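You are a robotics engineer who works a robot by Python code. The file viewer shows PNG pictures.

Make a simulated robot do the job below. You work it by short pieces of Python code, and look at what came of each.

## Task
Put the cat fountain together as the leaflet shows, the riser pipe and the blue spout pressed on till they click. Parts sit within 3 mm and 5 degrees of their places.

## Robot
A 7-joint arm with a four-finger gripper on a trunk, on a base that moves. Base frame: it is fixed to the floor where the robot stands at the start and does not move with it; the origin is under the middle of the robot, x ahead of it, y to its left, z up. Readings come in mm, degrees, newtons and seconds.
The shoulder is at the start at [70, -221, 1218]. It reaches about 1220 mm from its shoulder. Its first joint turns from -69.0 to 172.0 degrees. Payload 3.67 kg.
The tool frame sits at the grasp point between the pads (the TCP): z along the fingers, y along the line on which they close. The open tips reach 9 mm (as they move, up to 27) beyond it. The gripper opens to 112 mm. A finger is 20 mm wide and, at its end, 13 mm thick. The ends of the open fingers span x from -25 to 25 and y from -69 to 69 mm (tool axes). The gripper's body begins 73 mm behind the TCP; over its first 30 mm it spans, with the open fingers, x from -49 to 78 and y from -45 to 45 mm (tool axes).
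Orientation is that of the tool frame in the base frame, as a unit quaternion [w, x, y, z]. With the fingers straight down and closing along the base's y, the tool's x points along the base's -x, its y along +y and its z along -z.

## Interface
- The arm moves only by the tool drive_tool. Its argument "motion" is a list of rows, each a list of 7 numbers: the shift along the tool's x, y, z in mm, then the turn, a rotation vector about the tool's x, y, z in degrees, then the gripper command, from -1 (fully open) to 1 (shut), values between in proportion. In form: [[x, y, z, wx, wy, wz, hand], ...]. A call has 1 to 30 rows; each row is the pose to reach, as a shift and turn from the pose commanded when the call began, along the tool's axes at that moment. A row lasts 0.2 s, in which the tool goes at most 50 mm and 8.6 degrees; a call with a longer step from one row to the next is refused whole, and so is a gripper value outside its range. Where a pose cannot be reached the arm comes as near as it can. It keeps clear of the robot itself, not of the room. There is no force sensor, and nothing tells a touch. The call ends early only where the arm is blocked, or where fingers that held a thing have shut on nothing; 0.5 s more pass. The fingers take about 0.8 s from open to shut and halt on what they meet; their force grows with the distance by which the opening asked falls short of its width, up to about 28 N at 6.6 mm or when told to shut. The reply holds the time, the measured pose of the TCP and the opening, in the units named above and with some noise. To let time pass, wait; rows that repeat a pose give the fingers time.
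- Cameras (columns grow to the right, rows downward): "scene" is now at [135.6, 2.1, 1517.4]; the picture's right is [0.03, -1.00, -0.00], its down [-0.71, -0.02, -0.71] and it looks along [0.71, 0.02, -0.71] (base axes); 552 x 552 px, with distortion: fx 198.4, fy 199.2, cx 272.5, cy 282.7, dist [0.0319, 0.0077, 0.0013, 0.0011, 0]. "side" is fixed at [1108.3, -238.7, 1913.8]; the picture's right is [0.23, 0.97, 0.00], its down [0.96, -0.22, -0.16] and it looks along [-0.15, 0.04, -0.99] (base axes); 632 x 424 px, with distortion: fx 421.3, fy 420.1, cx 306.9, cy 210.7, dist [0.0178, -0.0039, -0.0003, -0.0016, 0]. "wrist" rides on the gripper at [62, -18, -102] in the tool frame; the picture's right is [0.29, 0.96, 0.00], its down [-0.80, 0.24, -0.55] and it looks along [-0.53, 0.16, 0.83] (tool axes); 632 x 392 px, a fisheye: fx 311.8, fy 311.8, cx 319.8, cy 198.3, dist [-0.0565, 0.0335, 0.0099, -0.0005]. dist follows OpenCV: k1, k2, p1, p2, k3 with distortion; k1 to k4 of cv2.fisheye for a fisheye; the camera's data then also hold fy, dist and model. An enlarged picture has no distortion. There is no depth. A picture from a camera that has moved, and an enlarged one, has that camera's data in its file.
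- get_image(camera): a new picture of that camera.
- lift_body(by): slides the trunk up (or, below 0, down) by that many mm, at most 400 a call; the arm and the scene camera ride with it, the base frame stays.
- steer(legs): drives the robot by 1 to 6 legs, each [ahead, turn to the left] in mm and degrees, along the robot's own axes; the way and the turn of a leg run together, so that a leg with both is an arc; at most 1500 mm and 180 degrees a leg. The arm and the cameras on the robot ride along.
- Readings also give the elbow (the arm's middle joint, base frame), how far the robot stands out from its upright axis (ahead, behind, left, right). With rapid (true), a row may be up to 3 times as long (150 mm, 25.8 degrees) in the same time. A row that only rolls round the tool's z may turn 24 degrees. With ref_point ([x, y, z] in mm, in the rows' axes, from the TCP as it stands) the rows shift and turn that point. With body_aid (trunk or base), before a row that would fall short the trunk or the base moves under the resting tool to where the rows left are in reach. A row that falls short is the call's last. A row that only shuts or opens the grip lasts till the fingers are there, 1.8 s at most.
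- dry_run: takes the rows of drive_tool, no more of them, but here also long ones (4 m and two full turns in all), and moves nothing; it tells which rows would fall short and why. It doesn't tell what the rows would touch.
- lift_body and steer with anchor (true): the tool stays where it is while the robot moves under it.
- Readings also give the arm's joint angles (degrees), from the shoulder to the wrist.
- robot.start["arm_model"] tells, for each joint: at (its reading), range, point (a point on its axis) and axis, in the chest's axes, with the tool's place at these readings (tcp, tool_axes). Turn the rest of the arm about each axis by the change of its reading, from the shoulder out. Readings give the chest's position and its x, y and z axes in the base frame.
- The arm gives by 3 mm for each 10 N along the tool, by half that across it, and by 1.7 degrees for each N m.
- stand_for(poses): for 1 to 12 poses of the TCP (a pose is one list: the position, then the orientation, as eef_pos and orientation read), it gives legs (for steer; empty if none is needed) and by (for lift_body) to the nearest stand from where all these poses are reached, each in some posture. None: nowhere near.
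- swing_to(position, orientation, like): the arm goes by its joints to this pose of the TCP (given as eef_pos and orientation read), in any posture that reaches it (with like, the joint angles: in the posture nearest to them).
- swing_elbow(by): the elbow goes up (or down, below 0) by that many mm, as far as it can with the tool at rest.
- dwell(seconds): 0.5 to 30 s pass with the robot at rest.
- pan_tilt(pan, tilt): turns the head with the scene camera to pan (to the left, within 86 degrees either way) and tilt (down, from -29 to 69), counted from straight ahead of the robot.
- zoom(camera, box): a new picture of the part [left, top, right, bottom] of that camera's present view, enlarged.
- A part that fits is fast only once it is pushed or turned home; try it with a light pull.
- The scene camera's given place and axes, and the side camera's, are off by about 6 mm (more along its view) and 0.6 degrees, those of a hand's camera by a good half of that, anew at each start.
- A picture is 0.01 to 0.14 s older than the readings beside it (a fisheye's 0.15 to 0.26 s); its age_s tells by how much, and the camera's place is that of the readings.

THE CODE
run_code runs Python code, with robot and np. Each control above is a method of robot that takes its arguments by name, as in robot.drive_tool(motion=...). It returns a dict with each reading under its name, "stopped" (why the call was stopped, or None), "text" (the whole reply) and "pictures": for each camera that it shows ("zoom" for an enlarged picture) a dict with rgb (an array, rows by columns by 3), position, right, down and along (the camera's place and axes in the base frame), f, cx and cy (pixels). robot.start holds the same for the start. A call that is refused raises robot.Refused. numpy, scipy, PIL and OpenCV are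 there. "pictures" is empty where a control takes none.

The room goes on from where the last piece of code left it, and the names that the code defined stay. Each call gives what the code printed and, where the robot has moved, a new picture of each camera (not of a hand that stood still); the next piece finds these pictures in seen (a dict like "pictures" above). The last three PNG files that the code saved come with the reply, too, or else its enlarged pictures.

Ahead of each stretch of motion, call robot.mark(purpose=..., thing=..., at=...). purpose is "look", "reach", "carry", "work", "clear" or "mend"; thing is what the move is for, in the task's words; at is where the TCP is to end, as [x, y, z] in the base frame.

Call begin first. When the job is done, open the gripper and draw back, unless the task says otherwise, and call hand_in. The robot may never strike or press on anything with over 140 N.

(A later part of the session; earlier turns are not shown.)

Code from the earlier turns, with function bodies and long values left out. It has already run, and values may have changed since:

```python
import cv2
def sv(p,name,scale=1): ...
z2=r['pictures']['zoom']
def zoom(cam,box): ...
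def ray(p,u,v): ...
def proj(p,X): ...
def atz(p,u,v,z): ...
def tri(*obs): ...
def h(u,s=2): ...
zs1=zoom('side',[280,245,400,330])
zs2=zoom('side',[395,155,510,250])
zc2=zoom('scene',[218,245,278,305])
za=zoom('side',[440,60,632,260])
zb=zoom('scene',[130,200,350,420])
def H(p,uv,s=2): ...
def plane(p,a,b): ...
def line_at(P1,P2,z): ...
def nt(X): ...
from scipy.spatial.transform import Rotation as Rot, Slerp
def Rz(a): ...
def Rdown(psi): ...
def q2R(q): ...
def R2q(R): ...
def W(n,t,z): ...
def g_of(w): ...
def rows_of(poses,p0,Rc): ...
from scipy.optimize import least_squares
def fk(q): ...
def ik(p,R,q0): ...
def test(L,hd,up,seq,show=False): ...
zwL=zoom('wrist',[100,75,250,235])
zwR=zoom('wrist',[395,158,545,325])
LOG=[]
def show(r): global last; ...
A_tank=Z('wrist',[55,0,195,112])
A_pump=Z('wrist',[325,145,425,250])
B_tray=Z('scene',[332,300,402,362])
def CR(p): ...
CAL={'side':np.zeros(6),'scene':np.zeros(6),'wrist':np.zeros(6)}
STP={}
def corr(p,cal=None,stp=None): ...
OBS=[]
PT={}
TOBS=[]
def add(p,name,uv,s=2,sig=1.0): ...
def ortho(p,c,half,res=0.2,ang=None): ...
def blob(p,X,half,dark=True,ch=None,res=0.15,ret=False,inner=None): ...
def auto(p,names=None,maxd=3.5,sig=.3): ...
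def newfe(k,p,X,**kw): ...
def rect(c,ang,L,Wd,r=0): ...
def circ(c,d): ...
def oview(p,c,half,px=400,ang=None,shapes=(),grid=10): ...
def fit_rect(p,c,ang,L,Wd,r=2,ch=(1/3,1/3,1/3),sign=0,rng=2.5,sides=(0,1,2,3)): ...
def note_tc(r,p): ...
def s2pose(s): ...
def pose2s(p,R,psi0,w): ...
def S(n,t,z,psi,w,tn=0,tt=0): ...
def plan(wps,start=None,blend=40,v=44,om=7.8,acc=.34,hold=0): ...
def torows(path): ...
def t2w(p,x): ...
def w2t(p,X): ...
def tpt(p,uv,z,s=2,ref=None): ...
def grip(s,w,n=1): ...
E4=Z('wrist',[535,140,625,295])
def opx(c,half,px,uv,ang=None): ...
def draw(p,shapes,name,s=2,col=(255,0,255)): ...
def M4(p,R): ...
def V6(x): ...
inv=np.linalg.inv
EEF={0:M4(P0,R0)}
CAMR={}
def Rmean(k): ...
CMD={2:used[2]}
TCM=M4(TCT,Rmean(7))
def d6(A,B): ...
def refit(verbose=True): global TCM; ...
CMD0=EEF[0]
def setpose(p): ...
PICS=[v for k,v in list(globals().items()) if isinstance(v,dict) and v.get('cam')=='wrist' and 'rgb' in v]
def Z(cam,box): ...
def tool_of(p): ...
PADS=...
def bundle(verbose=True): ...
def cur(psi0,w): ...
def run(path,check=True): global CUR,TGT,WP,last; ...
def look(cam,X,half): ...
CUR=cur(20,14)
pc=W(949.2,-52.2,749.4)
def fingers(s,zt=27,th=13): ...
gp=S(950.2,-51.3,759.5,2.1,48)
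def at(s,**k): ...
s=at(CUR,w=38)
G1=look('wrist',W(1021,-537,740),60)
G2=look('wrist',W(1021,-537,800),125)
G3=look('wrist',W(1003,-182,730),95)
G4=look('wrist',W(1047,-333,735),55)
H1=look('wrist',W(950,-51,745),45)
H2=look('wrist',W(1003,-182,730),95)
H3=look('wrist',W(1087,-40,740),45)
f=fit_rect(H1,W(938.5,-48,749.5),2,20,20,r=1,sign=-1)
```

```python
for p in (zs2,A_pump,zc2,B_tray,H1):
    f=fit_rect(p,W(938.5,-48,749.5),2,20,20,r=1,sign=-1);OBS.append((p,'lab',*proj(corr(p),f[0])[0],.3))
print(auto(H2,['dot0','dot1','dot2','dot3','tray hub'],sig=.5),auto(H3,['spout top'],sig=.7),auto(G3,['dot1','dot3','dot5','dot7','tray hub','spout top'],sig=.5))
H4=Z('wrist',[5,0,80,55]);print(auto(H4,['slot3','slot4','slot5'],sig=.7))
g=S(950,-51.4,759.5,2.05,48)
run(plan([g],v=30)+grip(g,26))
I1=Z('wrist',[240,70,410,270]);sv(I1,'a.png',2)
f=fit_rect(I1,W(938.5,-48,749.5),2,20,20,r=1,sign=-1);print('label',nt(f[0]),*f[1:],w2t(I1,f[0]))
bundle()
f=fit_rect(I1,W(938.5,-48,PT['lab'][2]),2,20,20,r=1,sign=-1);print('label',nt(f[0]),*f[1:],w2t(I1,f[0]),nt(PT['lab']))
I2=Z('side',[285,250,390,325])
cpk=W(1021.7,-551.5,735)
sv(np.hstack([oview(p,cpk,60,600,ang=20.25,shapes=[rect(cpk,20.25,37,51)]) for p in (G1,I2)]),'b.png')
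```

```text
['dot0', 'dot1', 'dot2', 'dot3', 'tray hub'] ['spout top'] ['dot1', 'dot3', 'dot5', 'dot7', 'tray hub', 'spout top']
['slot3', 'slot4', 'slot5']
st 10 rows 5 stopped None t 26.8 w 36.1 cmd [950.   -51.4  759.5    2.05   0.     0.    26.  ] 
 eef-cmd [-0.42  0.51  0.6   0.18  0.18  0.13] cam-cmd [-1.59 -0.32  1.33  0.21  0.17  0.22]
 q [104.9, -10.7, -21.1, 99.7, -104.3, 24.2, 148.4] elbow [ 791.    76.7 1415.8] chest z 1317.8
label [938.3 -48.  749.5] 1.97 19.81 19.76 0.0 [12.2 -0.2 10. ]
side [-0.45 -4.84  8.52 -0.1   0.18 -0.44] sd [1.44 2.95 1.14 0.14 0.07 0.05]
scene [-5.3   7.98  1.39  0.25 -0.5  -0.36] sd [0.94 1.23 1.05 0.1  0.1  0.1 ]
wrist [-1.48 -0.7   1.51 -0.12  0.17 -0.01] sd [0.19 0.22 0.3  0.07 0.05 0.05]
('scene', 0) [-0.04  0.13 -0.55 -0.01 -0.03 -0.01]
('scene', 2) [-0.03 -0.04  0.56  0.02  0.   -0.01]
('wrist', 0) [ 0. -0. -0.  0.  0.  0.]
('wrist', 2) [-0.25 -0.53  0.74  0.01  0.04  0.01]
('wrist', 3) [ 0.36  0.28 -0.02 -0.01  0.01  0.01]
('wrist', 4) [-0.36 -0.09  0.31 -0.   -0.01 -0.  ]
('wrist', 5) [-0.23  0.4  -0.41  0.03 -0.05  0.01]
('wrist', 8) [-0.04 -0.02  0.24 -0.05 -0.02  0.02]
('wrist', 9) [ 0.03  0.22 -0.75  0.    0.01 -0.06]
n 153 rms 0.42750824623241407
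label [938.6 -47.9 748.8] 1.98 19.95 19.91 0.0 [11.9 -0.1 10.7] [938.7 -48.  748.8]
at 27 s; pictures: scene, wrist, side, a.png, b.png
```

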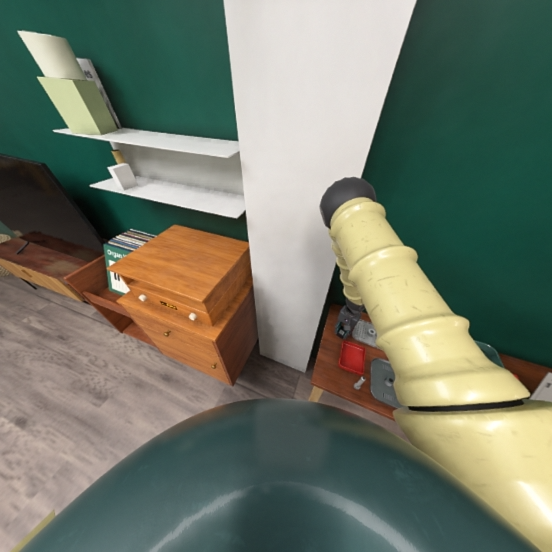

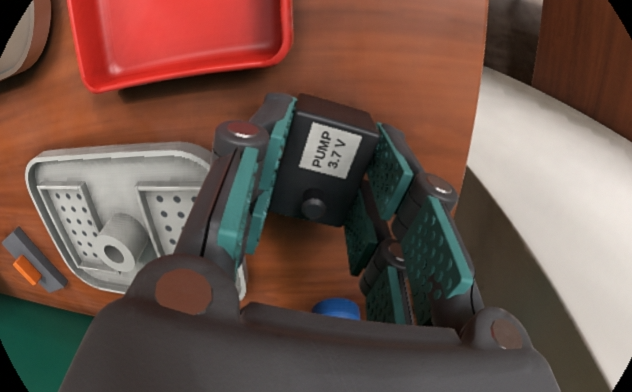

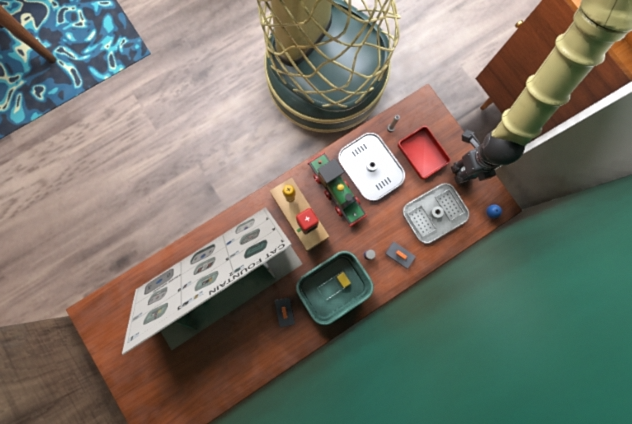

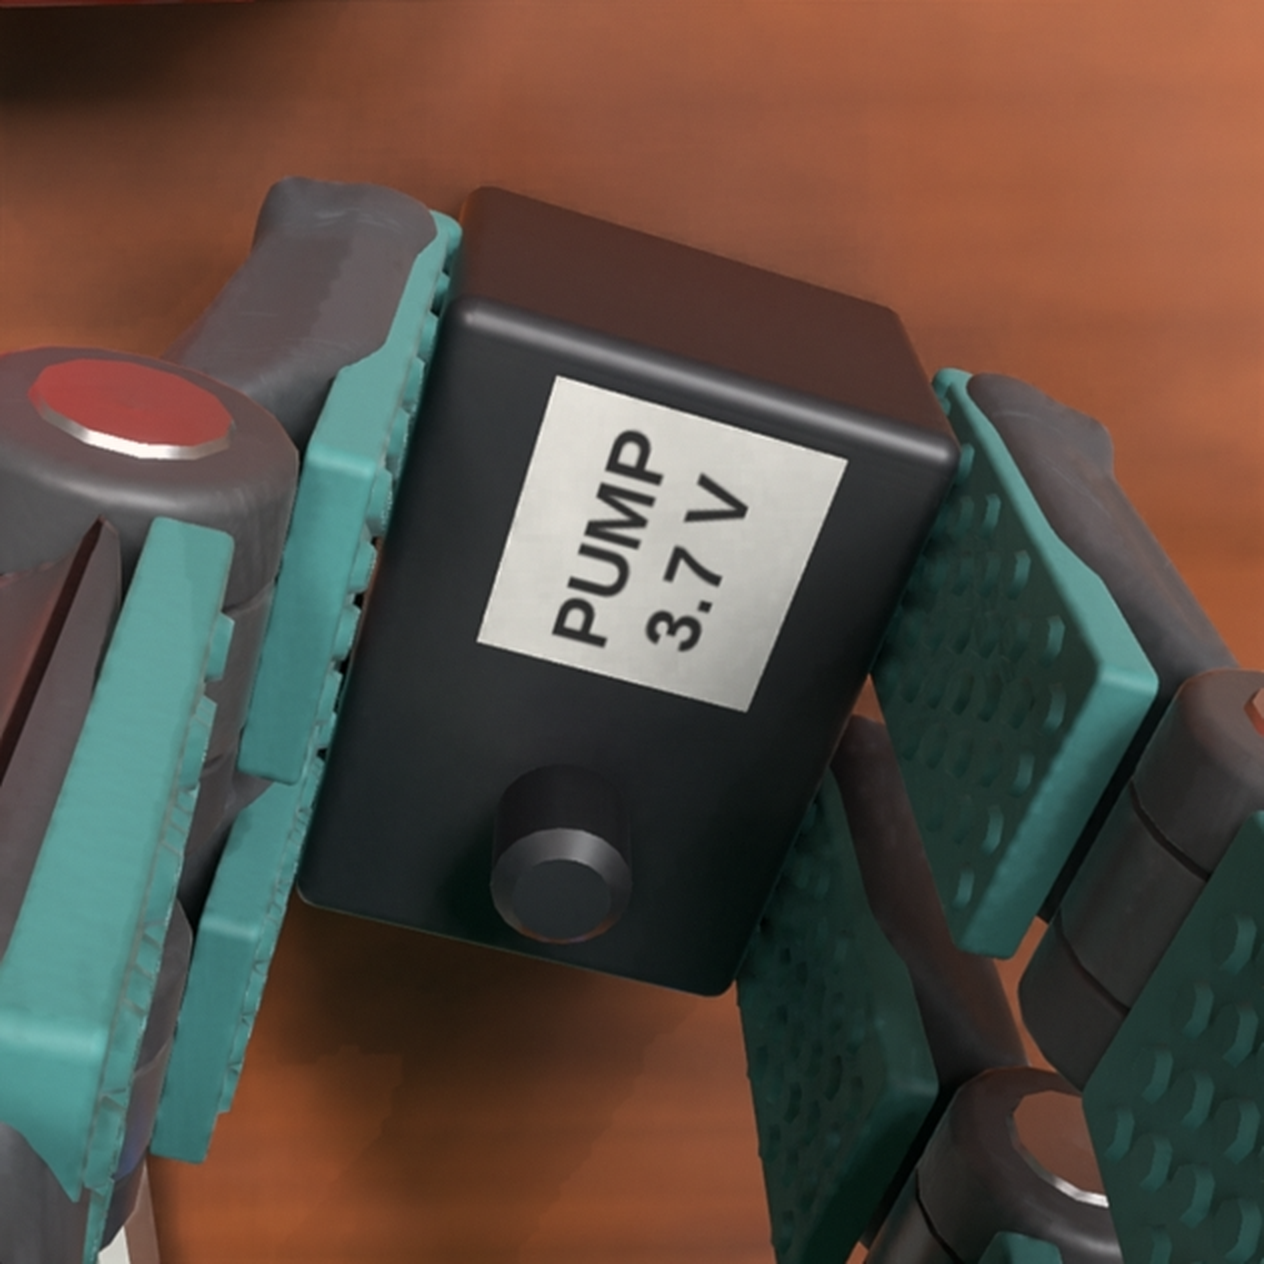

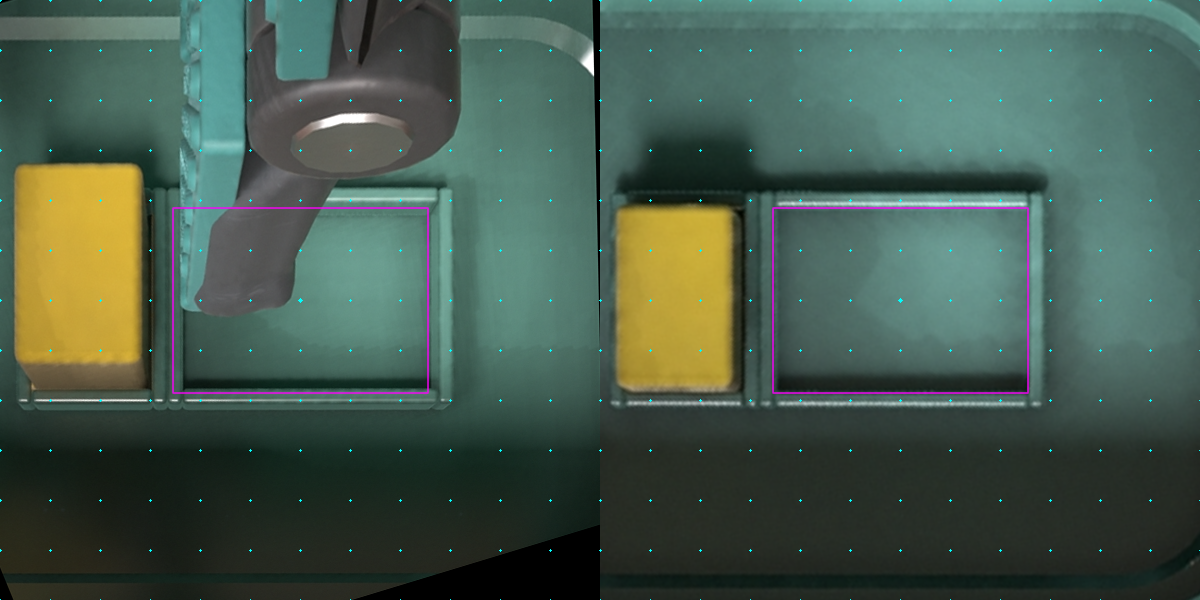

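```python
WP8=[p for p in PICS if p['st']==8 and p.get('dist') is not None][0]
sv(np.vstack([np.hstack([oview(p,cpk,60,600,ang=20.25,shapes=[rect(cpk,20.25,37,51)]) for p in ps]) for ps in ((zs1,I2),(WP8,G2))]),'a.png')
for p in (WP8,G1,G2,G3,G4,H1,H2,H4): print(p['st'],nt(p['raw'][:3,3]),p['age_s'])
for p in (zs1,I2,A_tank,G2):
    f=fit_rect(p,W(1021.6,-539.5,803),20.25,140,180,r=32,ch=(-1,1,0),sign=-1);print('rim',nt(f[0]),*f[1:])
for k in ('pk1','pk2','pk3','pk4','pk5','pk6'): print(k,nt(PT[k]))
```

```text
8 [ 959.7 -528.6  947.9] 0.223
8 [ 959.7 -528.6  947.9] 0.223
8 [ 959.7 -528.6  947.9] 0.223
8 [ 959.7 -528.6  947.9] 0.223
8 [ 959.7 -528.6  947.9] 0.223
9 [884.7 -50.1 915.5] 0.225
9 [884.7 -50.1 915.5] 0.225
9 [884.7 -50.1 915.5] 0.225
rim [1021.6 -540.8  803. ] 20.15 140.15 180.02 0.05
rim [1021.7 -540.8  803. ] 20.17 140.12 180.07 0.05
rim [1021.4 -540.6  803. ] 20.19 140.14 179.95 0.05
rim [1022.5 -541.2  803. ] 20.16 140.89 183.56 0.09
pk1 [1002.2 -579.1  734.8]
pk2 [1001.1 -495.5  734.8]
pk3 [1040.9 -495.   734.8]
pk4 [1042.  -578.7  734.8]
pk5 [1001.5 -523.6  734.8]
pk6 [1041.4 -523.1  734.8]
at 27 s; pictures: a.png
```

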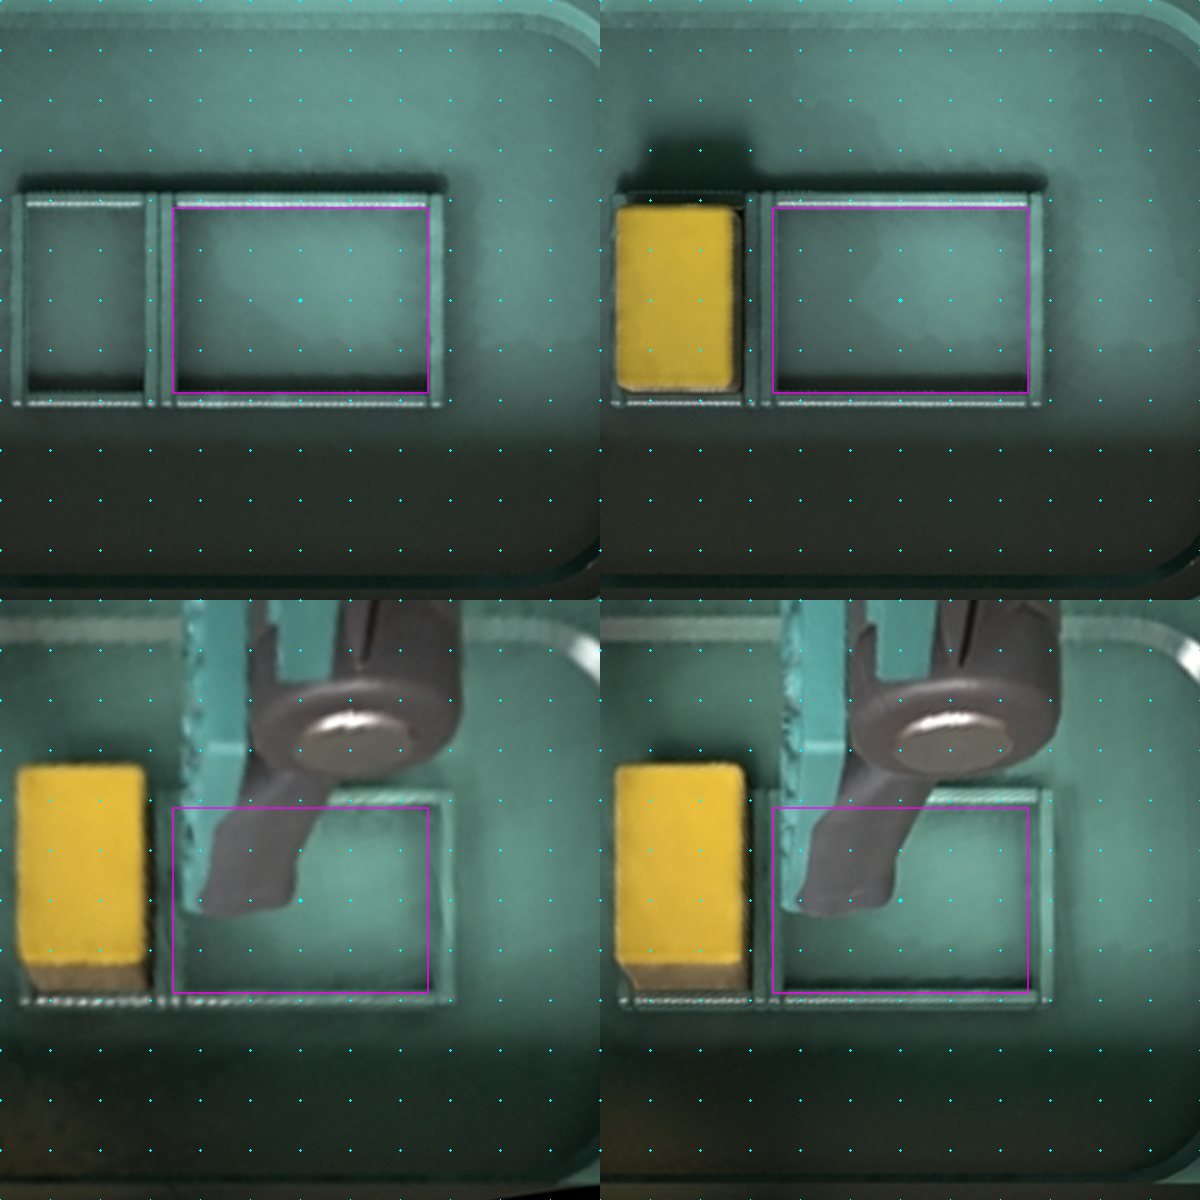

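```python
w=robot.get_image(camera='wrist')['pictures']['wrist']
print(w['position'],WP['raw'][:3,3],w['age_s'])
def shift(a,b,box):
    A=a['rgb'][box[1]:box[3],box[0]:box[2]].mean(2).astype(np.float32);B=b['rgb'][box[1]:box[3],box[0]:box[2]].mean(2).astype(np.float32)
    M=np.eye(2,3,dtype=np.float32);return cv2.findTransformECC(A,B,M,cv2.MOTION_TRANSLATION)[1][:,2]
with np.printoptions(precision=2): print(shift(w,WP,[20,140,190,260]))
I3=Z('wrist',[20,140,215,290]);print(auto(I3,['dot0','dot1','dot2','dot3','dot4','tray hub'],sig=.5))
f=fit_rect(I1,PT['lab'],2,20,20,r=1,sign=-1)
for k,uv in {'pk1':(445,397),'pk2':(25,397),'pk4':(446,195),'pk5':(167,397),'pk6':(166,195)}.items():
    OBS.append((G1,k,*proj(corr(G1),opx(cpk,60,600,uv,20.25))[0],1.))
bundle()
for s in CMD:
    if ('wrist',s) in STP:
        M=CMD[s]@TCM@V6(STP[('wrist',s)])@inv(TCM)
        with np.printoptions(precision=2): print(s,'vis',d6(M,CMD[s]),'eef',d6(EEF[s],CMD[s]),'cam',d6(CAMR[s]@inv(TCM),CMD[s]))
```

```text
[850.9 246.9 863.6] [850.9 246.9 863.6] 0.226
[-0. -0.]
['dot0', 'dot1', 'dot2', 'dot4', 'tray hub']
side [-0.15 -4.4   7.44 -0.09  0.14 -0.45] sd [1.41 2.92 1.1  0.14 0.07 0.05]
scene [-5.48  7.96  0.82  0.26 -0.49 -0.37] sd [0.95 1.22 1.02 0.1  0.1  0.1 ]
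wrist [-1.42 -0.66  1.49 -0.1   0.17 -0.01] sd [0.18 0.21 0.29 0.07 0.05 0.05]
('scene', 0) [ 0.02  0.18 -0.62 -0.   -0.02 -0.01]
('scene', 2) [-0.09 -0.09  0.63  0.02 -0.   -0.01]
('wrist', 0) [ 0. -0. -0.  0.  0.  0.]
('wrist', 2) [-0.33 -0.36  0.37  0.01  0.02 -0.  ]
('wrist', 3) [ 0.5   0.25 -0.07 -0.01  0.02  0.01]
('wrist', 4) [-0.24 -0.1   0.19  0.   -0.01 -0.  ]
('wrist', 5) [-0.65  0.59 -0.74  0.04 -0.06 -0.01]
('wrist', 8) [ 0.63 -0.43  1.1  -0.06  0.    0.11]
('wrist', 9) [-0.13  0.29 -0.88 -0.01 -0.01 -0.07]
('wrist', 10) [ 0.19  0.11  0.18  0.    0.04 -0.02]
n 163 rms 0.42824119970668983
2 vis [ 0.1  -0.3  -0.52  0.    0.02  0.01] eef [-1.23 -0.01 -0.1   0.02  0.08 -0.11] cam [-0.23 -0.5  -0.42  0.1   0.08 -0.06]
3 vis [-0.53 -0.19  0.21 -0.01  0.02 -0.  ] eef [-1.6   0.4  -0.91  0.09 -0.06  0.04] cam [-0.72  0.53  0.84  0.2  -0.15  0.05]
4 vis [ 0.18  0.17 -0.22  0.   -0.01 -0.  ] eef [ 0.97 -0.2  -1.22 -0.26  0.1   0.26] cam [-0.    0.79  0.1  -0.03  0.07  0.22]
5 vis [ 0.25 -0.74  0.89 -0.06  0.02 -0.03] eef [ 0.29 -0.48 -0.24  0.14  0.28 -0.15] cam [-0.27  0.01  1.83 -0.02  0.19 -0.04]
8 vis [ 0.14  0.71 -1.09  0.08 -0.03 -0.09] eef [ 0.25  0.85  1.2   0.13  0.06 -0.23] cam [ 0.28 -0.9   0.21  0.17  0.13 -0.22]
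9 vis [-0.23 -0.15  0.9  -0.04 -0.01  0.05] eef [-0.72  0.44  1.    0.07  0.22  0.08] cam [-1.46  0.44  0.81  0.02  0.1   0.17]
10 vis [ 0.19  0.28 -0.09  0.02  0.    0.04] eef [-0.42  0.51  0.6   0.18  0.18  0.13] cam [-1.59 -0.32  1.33  0.21  0.17  0.22]
at 27 s; pictures: 126_zoom.png
```

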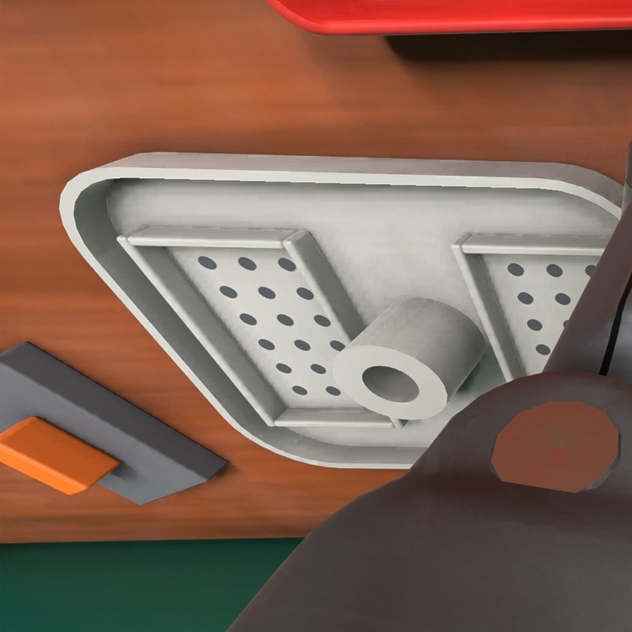

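```python
import time
def plan(wps,start=None,blend=40,v=44,om=7.8,acc=.34,tail=(.02,.09,.25,.5,.8)):
    P=[np.array(CUR if start is None else start)]+[np.array(w,float) for w in wps]
    bl=blend if not np.isscalar(blend) else [blend]*len(P)
    D=[P[0]]
    for i in range(1,len(P)):
        if i<len(P)-1 and bl[i-1]>0:
            l1=np.linalg.norm(P[i][:3]-P[i-1][:3]);l2=np.linalg.norm(P[i+1][:3]-P[i][:3])
            a=P[i]+(P[i-1]-P[i])*min(.5 if i>1 else .8,bl[i-1]/(l1+1e-9));b=P[i]+(P[i+1]-P[i])*min(.5 if i<len(P)-2 else .8,bl[i-1]/(l2+1e-9))
            D+=list(np.linspace(D[-1],a,40)[1:])
            D+=[(1-u)**2*a+2*u*(1-u)*P[i]+u*u*b for u in np.linspace(0,1,40)[1:]]
        else: D+=list(np.linspace(D[-1],P[i],40)[1:])
    D=np.array(D);d=np.diff(D,axis=0)
    m=np.r_[0,np.cumsum(np.maximum(np.linalg.norm(d[:,:3],axis=1)/v,np.linalg.norm(d[:,3:6],axis=1)/om)+1e-9)]
    n=1;tl=np.r_[tail,np.ones(100)]
    while True:
        k=np.arange(1,n+1);st=np.minimum(1,np.minimum(k*acc,tl[n-k]))
        if st.sum()>=m[-1]:break
        n+=1
    u=np.cumsum(st)/st.sum()*m[-1]
    return [np.array([np.interp(x,m,D[:,j]) for j in range(7)]) for x in u]
robot.mark(purpose='carry',thing='pump',at=list(W(1021.7,-551.8,768.5)))
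run(plan([at(CUR,z=850),S(1021.7,-420,878,85,26),S(1021.7,-551.8,878,110.2,26),S(1021.7,-551.8,785,110.2,26)],blend=[50,60,30,0]))
J1=Z('wrist',[230,55,420,270])
f=fit_rect(J1,t2w(J1,[12,0,10.7]),110,20,20,r=1,sign=-1);print('label',nt(f[0]),*f[1:],w2t(J1,f[0]))
cp=W(1021.7,-551.8,734.8)
draw(J1,[t2w(J1,rect(np.array([0,0,z]),0,49,35)) for z in (11,41.7)]+[rect(cp,20.2,37,51.3),rect(cp,20.2,42.6,56.9)],'a.png')
```

```text
st 11 rows 22 stopped None t 31.7 w 36.1 cmd [1021.7 -551.8  785.   110.2    0.     0.    26. ] 
 eef-cmd [-0.41 -0.28 -1.3  -0.07  0.09 -0.25] cam-cmd [ 0.23 -0.87 -0.14  0.06 -0.09 -0.2 ]
 q [104.5, 34.8, -30.6, 76.7, -137.7, 33.4, 32.7] elbow [ 841.6 -324.7 1390.5] chest z 1318.0
label [1021.9 -563.7  774.3] 110.12 19.95 19.9 0.0 [11.9 -0.  10.7]
at 32 s; pictures: scene, wrist, side, a.png
```

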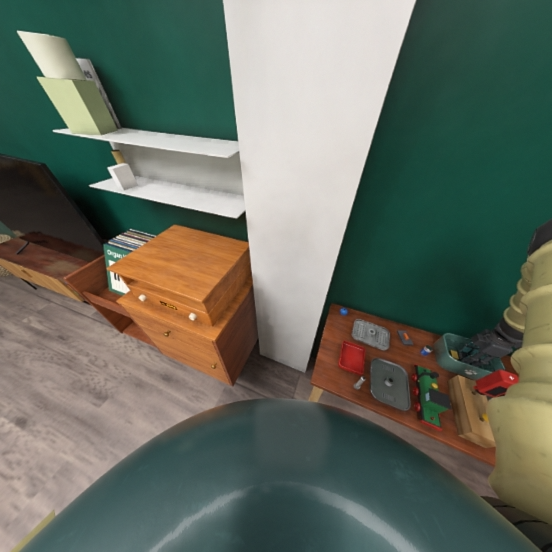

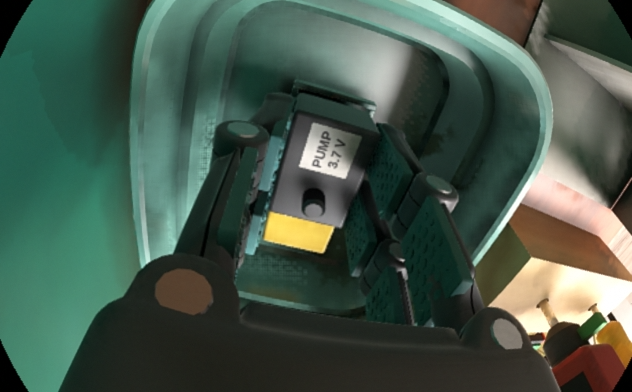

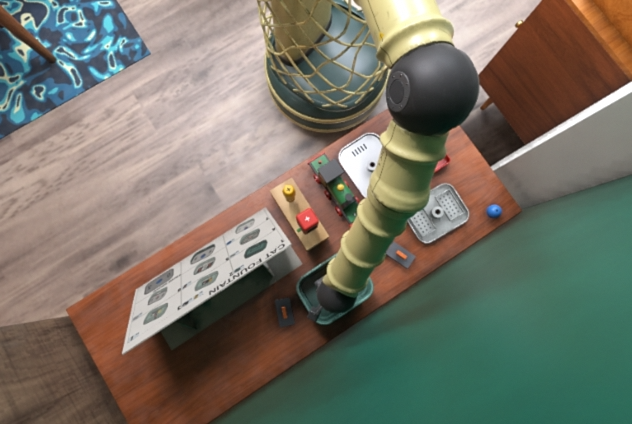

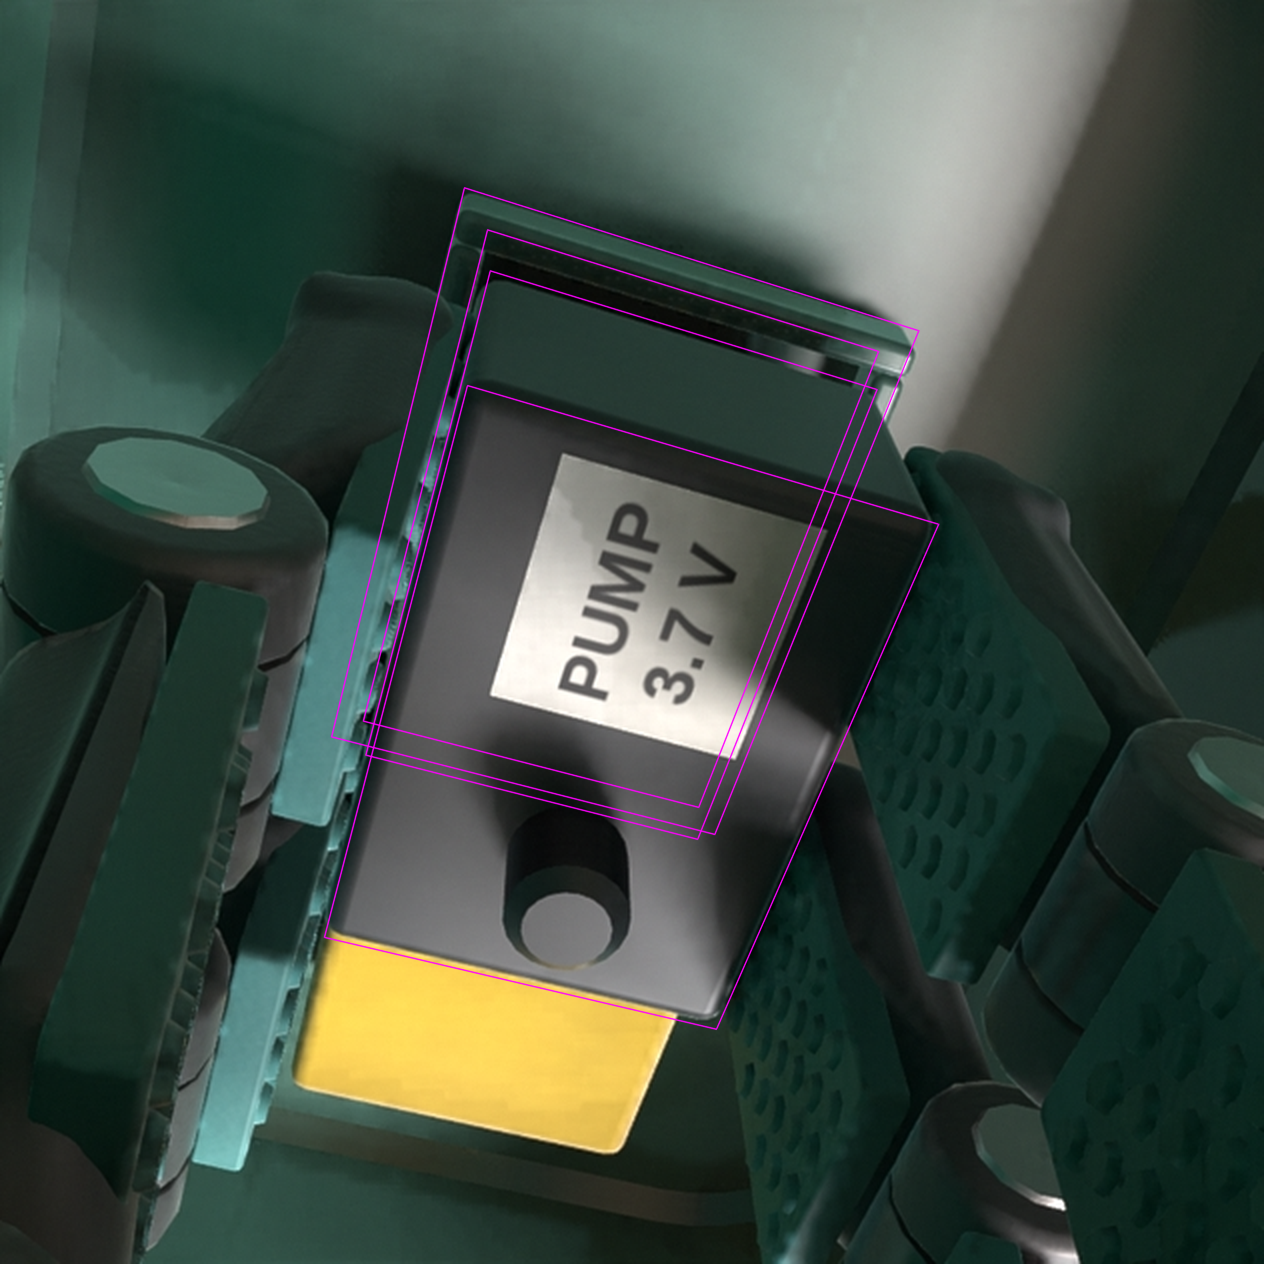

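```python
J2=Z('wrist',[280,70,390,130]);J3=Z('wrist',[120,0,560,310])
def gam(im,g=.6): return (255*(im/255.)**g).astype(np.uint8)
c=W(1021.7,-570,734.8)
sv(gam(oview(J2,c,30,1200,ang=20.2,shapes=[rect(cp,20.2,37,51.3),rect(cp,20.2,42.6,56.9)])),'a.png')
for z in (803,):
    f=fit_rect(J3,W(1021.6,-540.5,z),20.25,140,180,r=32,sides=(0,2,3));print('rim',nt(f[0]),*f[1:])
for k in ('pk1','pk2','pk3','pk4','pk5','pk6'): print(k,nt(PT[k]))
c=t2w(J1,[0,0,11]);sv(gam(np.hstack([oview(J1,c,30,600,ang=110.2,shapes=[rect(c,110.2,49,35)]),oview(I1,t2w(I1,[0,0,11]),30,600,ang=2.05,shapes=[rect(t2w(I1,[0,0,11]),2.05,49,35)])])),'b.png')
```

```text
rim [1020.7 -539.5  803. ] 20.18 141.53 180.0 0.19
pk1 [1002.3 -579.6  735. ]
pk2 [1001.2 -495.9  735. ]
pk3 [1041.1 -495.4  735. ]
pk4 [1042.2 -579.2  735. ]
pk5 [1001.6 -524.1  735. ]
pk6 [1041.6 -523.5  735. ]
at 32 s; pictures: a.png, b.png
```

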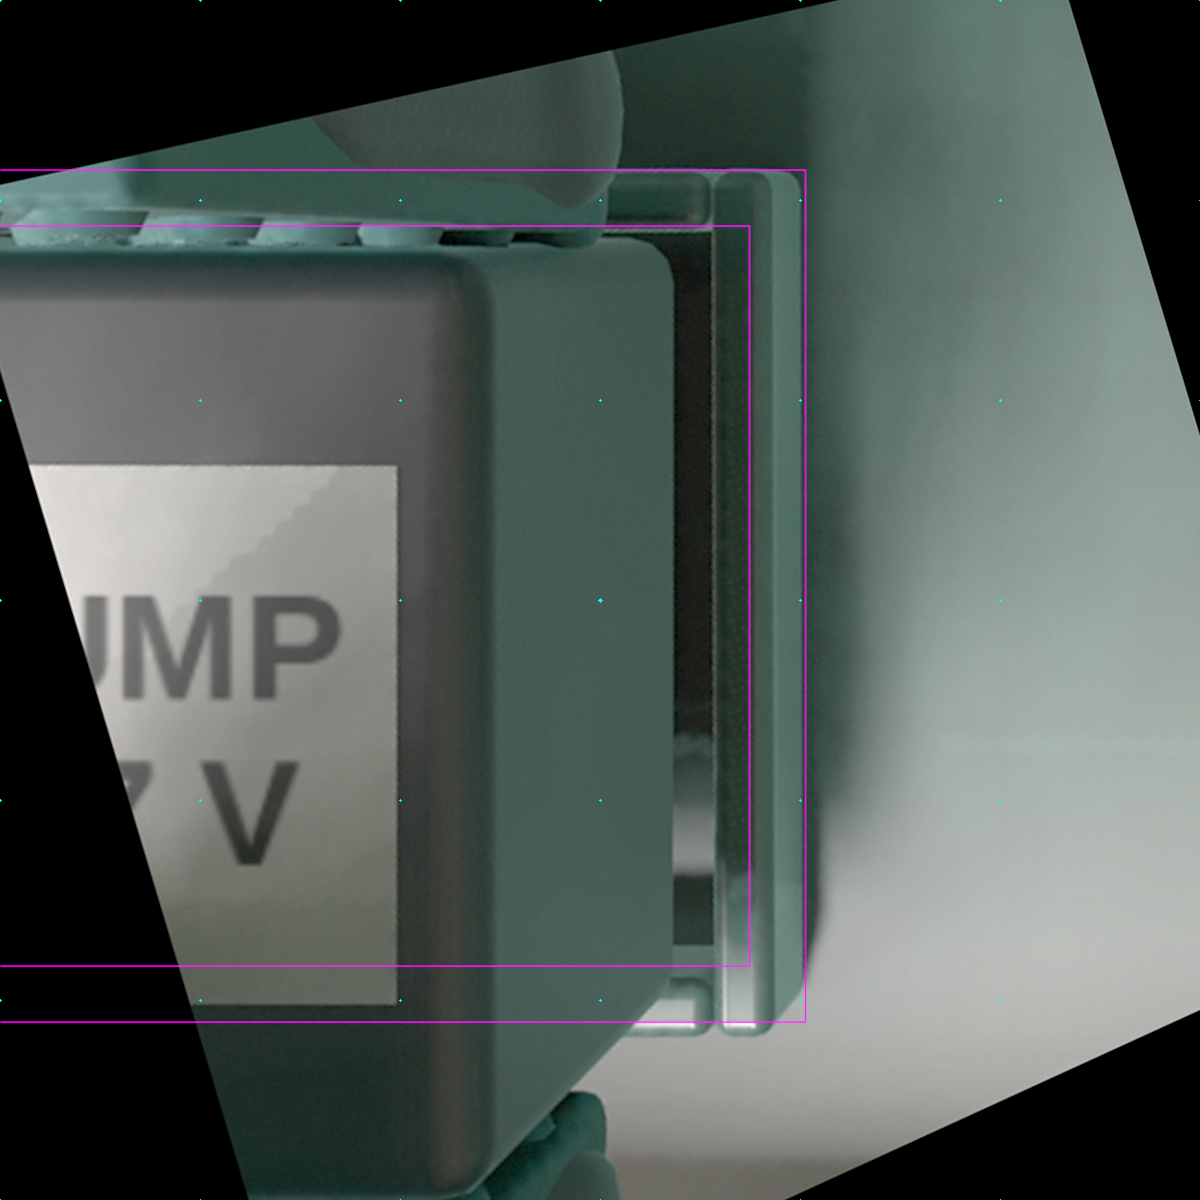

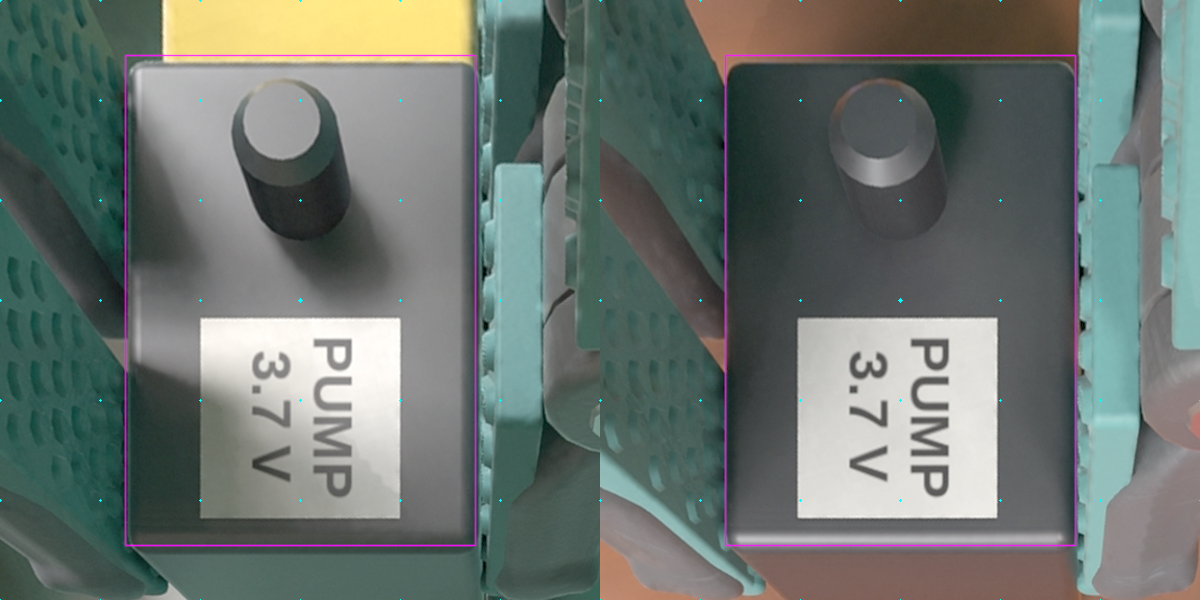

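```python
run(plan([S(1021.4,-550.2,780,110.2,26),S(1021.4,-550.2,768.3,110.2,26)],v=7,blend=1,acc=.5,tail=(.2,.6)))
K1=Z('wrist',[230,55,420,270]);K2=Z('wrist',[280,75,390,135])
f=fit_rect(K1,t2w(K1,[12,0,10.7]),110,20,20,r=1,sign=-1);print('label',nt(f[0]),*f[1:],w2t(K1,f[0]))
sv(gam(oview(K2,W(1021.7,-570,734.8),30,1200,ang=20.2,shapes=[rect(cp,20.2,37,51.3),rect(cp,20.2,42.6,56.9)])),'a.png')
```

```text
st 12 rows 5 stopped None t 33.0 w 36.1 cmd [1021.4 -550.2  768.3  110.2    0.     0.    26. ] 
 eef-cmd [ 0.32 -0.97 -0.5  -0.23  0.12 -0.16] cam-cmd [ 0.56 -2.44  0.3  -0.21 -0.01  0.03]
 q [102.5, 34.8, -29.7, 75.6, -137.1, 33.1, 32.6] elbow [ 844.6 -325.  1375.8] chest z 1318.1
label [1021.6 -562.1  757.6] 110.12 19.94 19.89 0.0 [11.9 -0.  10.7]
at 33 s; pictures: scene, wrist, side, a.png
```

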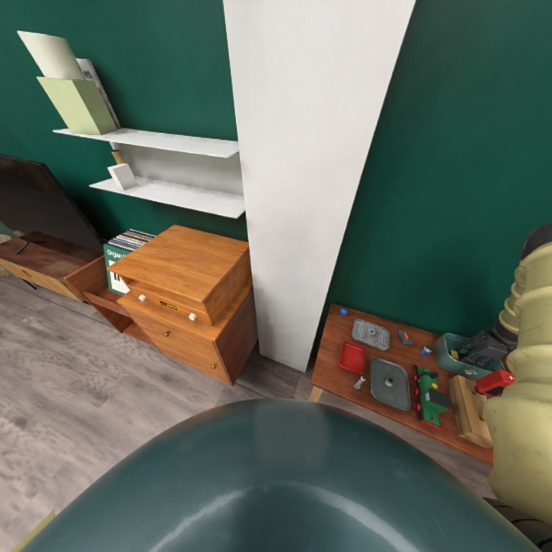

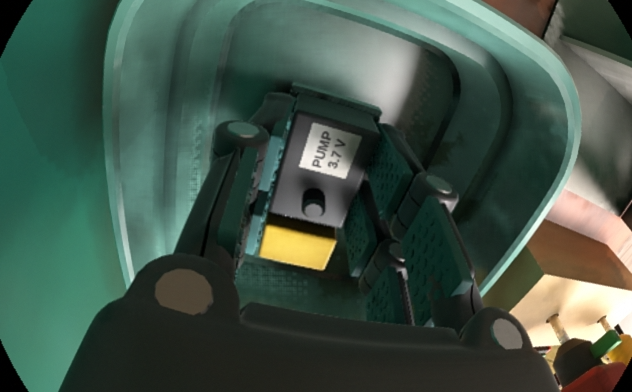

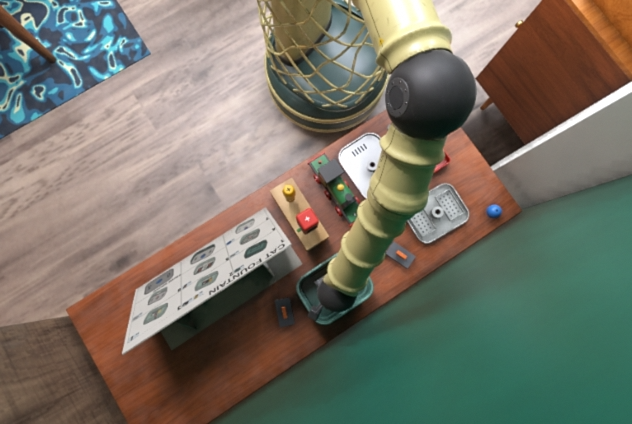

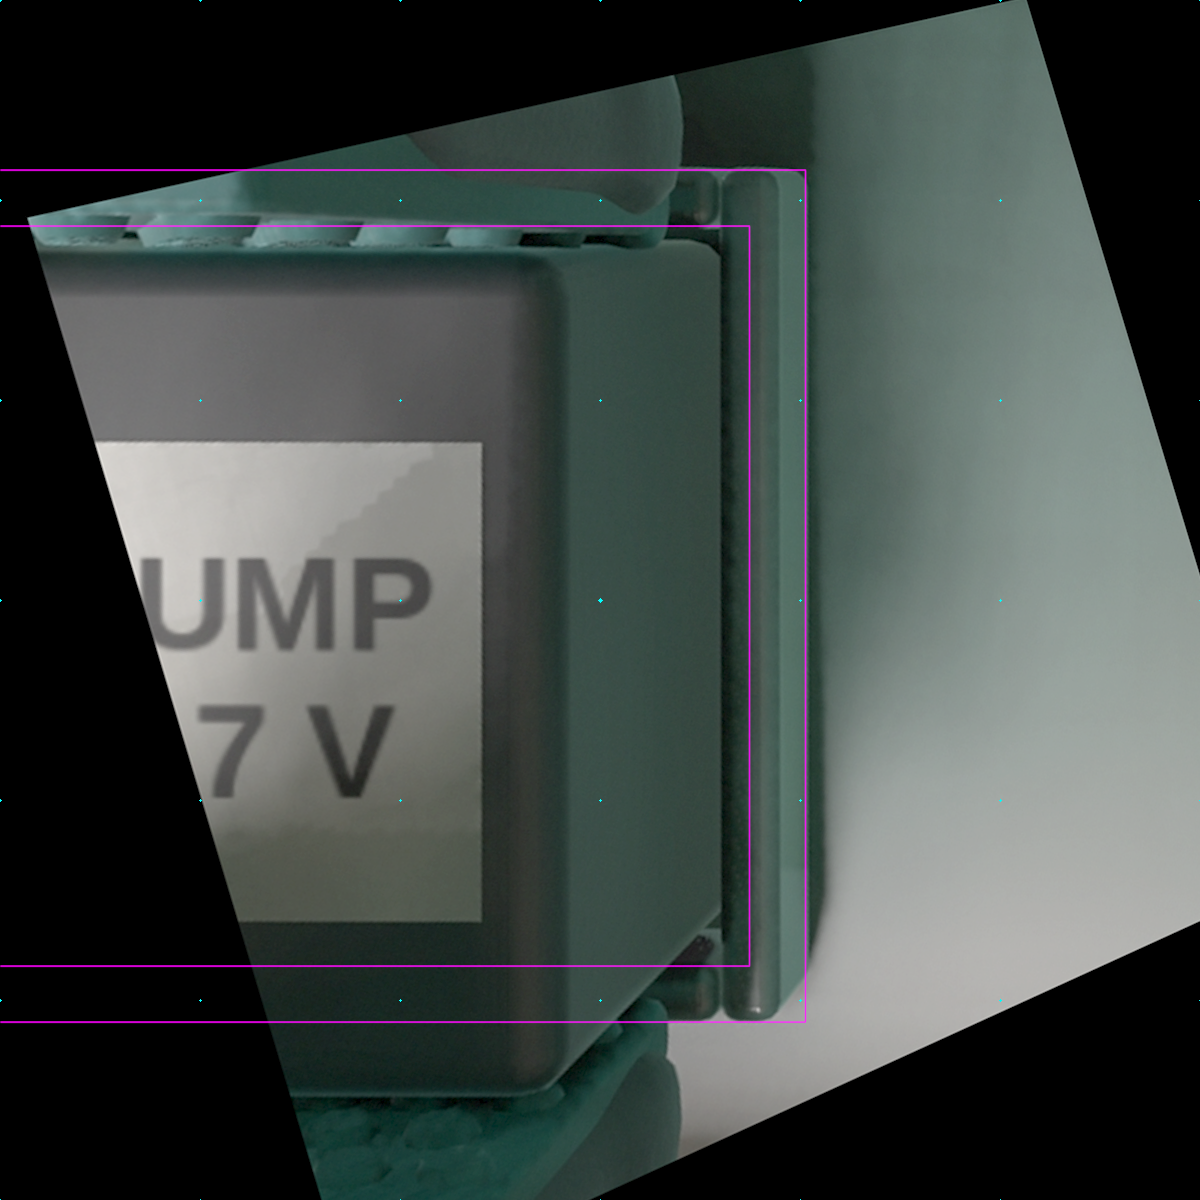

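```python
robot.mark(purpose='clear',thing='pump',at=list(W(CUR[0],CUR[1],845)))
s=at(CUR,w=48)
run([s]+plan([at(s,z=845)],start=s,v=36,acc=.4,tail=(.15,.6)))
L1=look('wrist',W(1021,-545,750),50);L2=Z('wrist',[150,0,490,290])
pp=nt(PT['pipe top']);print(pp)
robot.mark(purpose='reach',thing='riser pipe',at=list(W(pp[0],pp[1],800)))
run(plan([S(990,-400,880,110.2,44),S(pp[0],pp[1],885,110.2,36),S(pp[0],pp[1],850,110.2,36)],blend=[80,40,0]))
M1=look('wrist',PT['pipe top']-[0,0,30],45);sv(M1,'a.png',2)
print(nt(blob(M1,PT['pipe top'],7)))
M2=Z('side',[285,250,390,325]);sv(M2,'b.png',2)
for p in (L1,M2):
    f=fit_rect(p,W(1021.6,-563,757.6),110,20,20,r=1,sign=-1);print('label',nt(f[0]),*f[1:])
f=fit_rect(M2,W(1021.6,-540.5,803),20.25,140,180,r=32,ch=(-1,1,0),sign=-1);print('rim',nt(f[0]),*f[1:])
```

```text
st 13 rows 6 stopped None t 35.5 w 48.6 cmd [1021.4 -550.2  845.   110.2    0.     0.    48. ] 
 eef-cmd [-0.29  0.31  0.   -0.23  0.12 -0.16] cam-cmd [ 0.52 -0.31 -0.56 -0.12  0.14 -0.03]
 q [110.8, 32.3, -35.4, 81.1, -138.4, 35.3, 32.6] elbow [ 836.7 -310.6 1441.5] chest z 1319.0
[ 726.7 -148.   810.8]
st 14 rows 17 stopped None t 39.1 w 36.6 cmd [ 726.7  -147.97  850.    110.2     0.      0.     36.  ] 
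 eef-cmd [0.73 2.08 1.5  0.12 0.23 0.  ] cam-cmd [-0.56  0.97  1.05  0.25  0.14 -0.15]
 q [122.3, 31.8, 0.9, 134.9, -132.7, -23.5, 38.2] elbow [ 813.5 -295.  1523.9] chest z 1316.5
Traceback (most recent call last):
  File "code35", line 9, in <module>
    print(nt(blob(M1,PT['pipe top'],7)))
          ~~^^^^^^^^^^^^^^^^^^^^^^^^^^^
  File "code7", line 7, in nt
    def nt(X): return np.array([X@N,X@T,X[2]])
                                ~^~
ValueError: matmul: Input operand 0 does not have enough dimensions (has 0, gufunc core with signature (n?,k),(k,m?)->(n?,m?) requires 1)
at 39 s; pictures: scene, wrist, side, a.png
```

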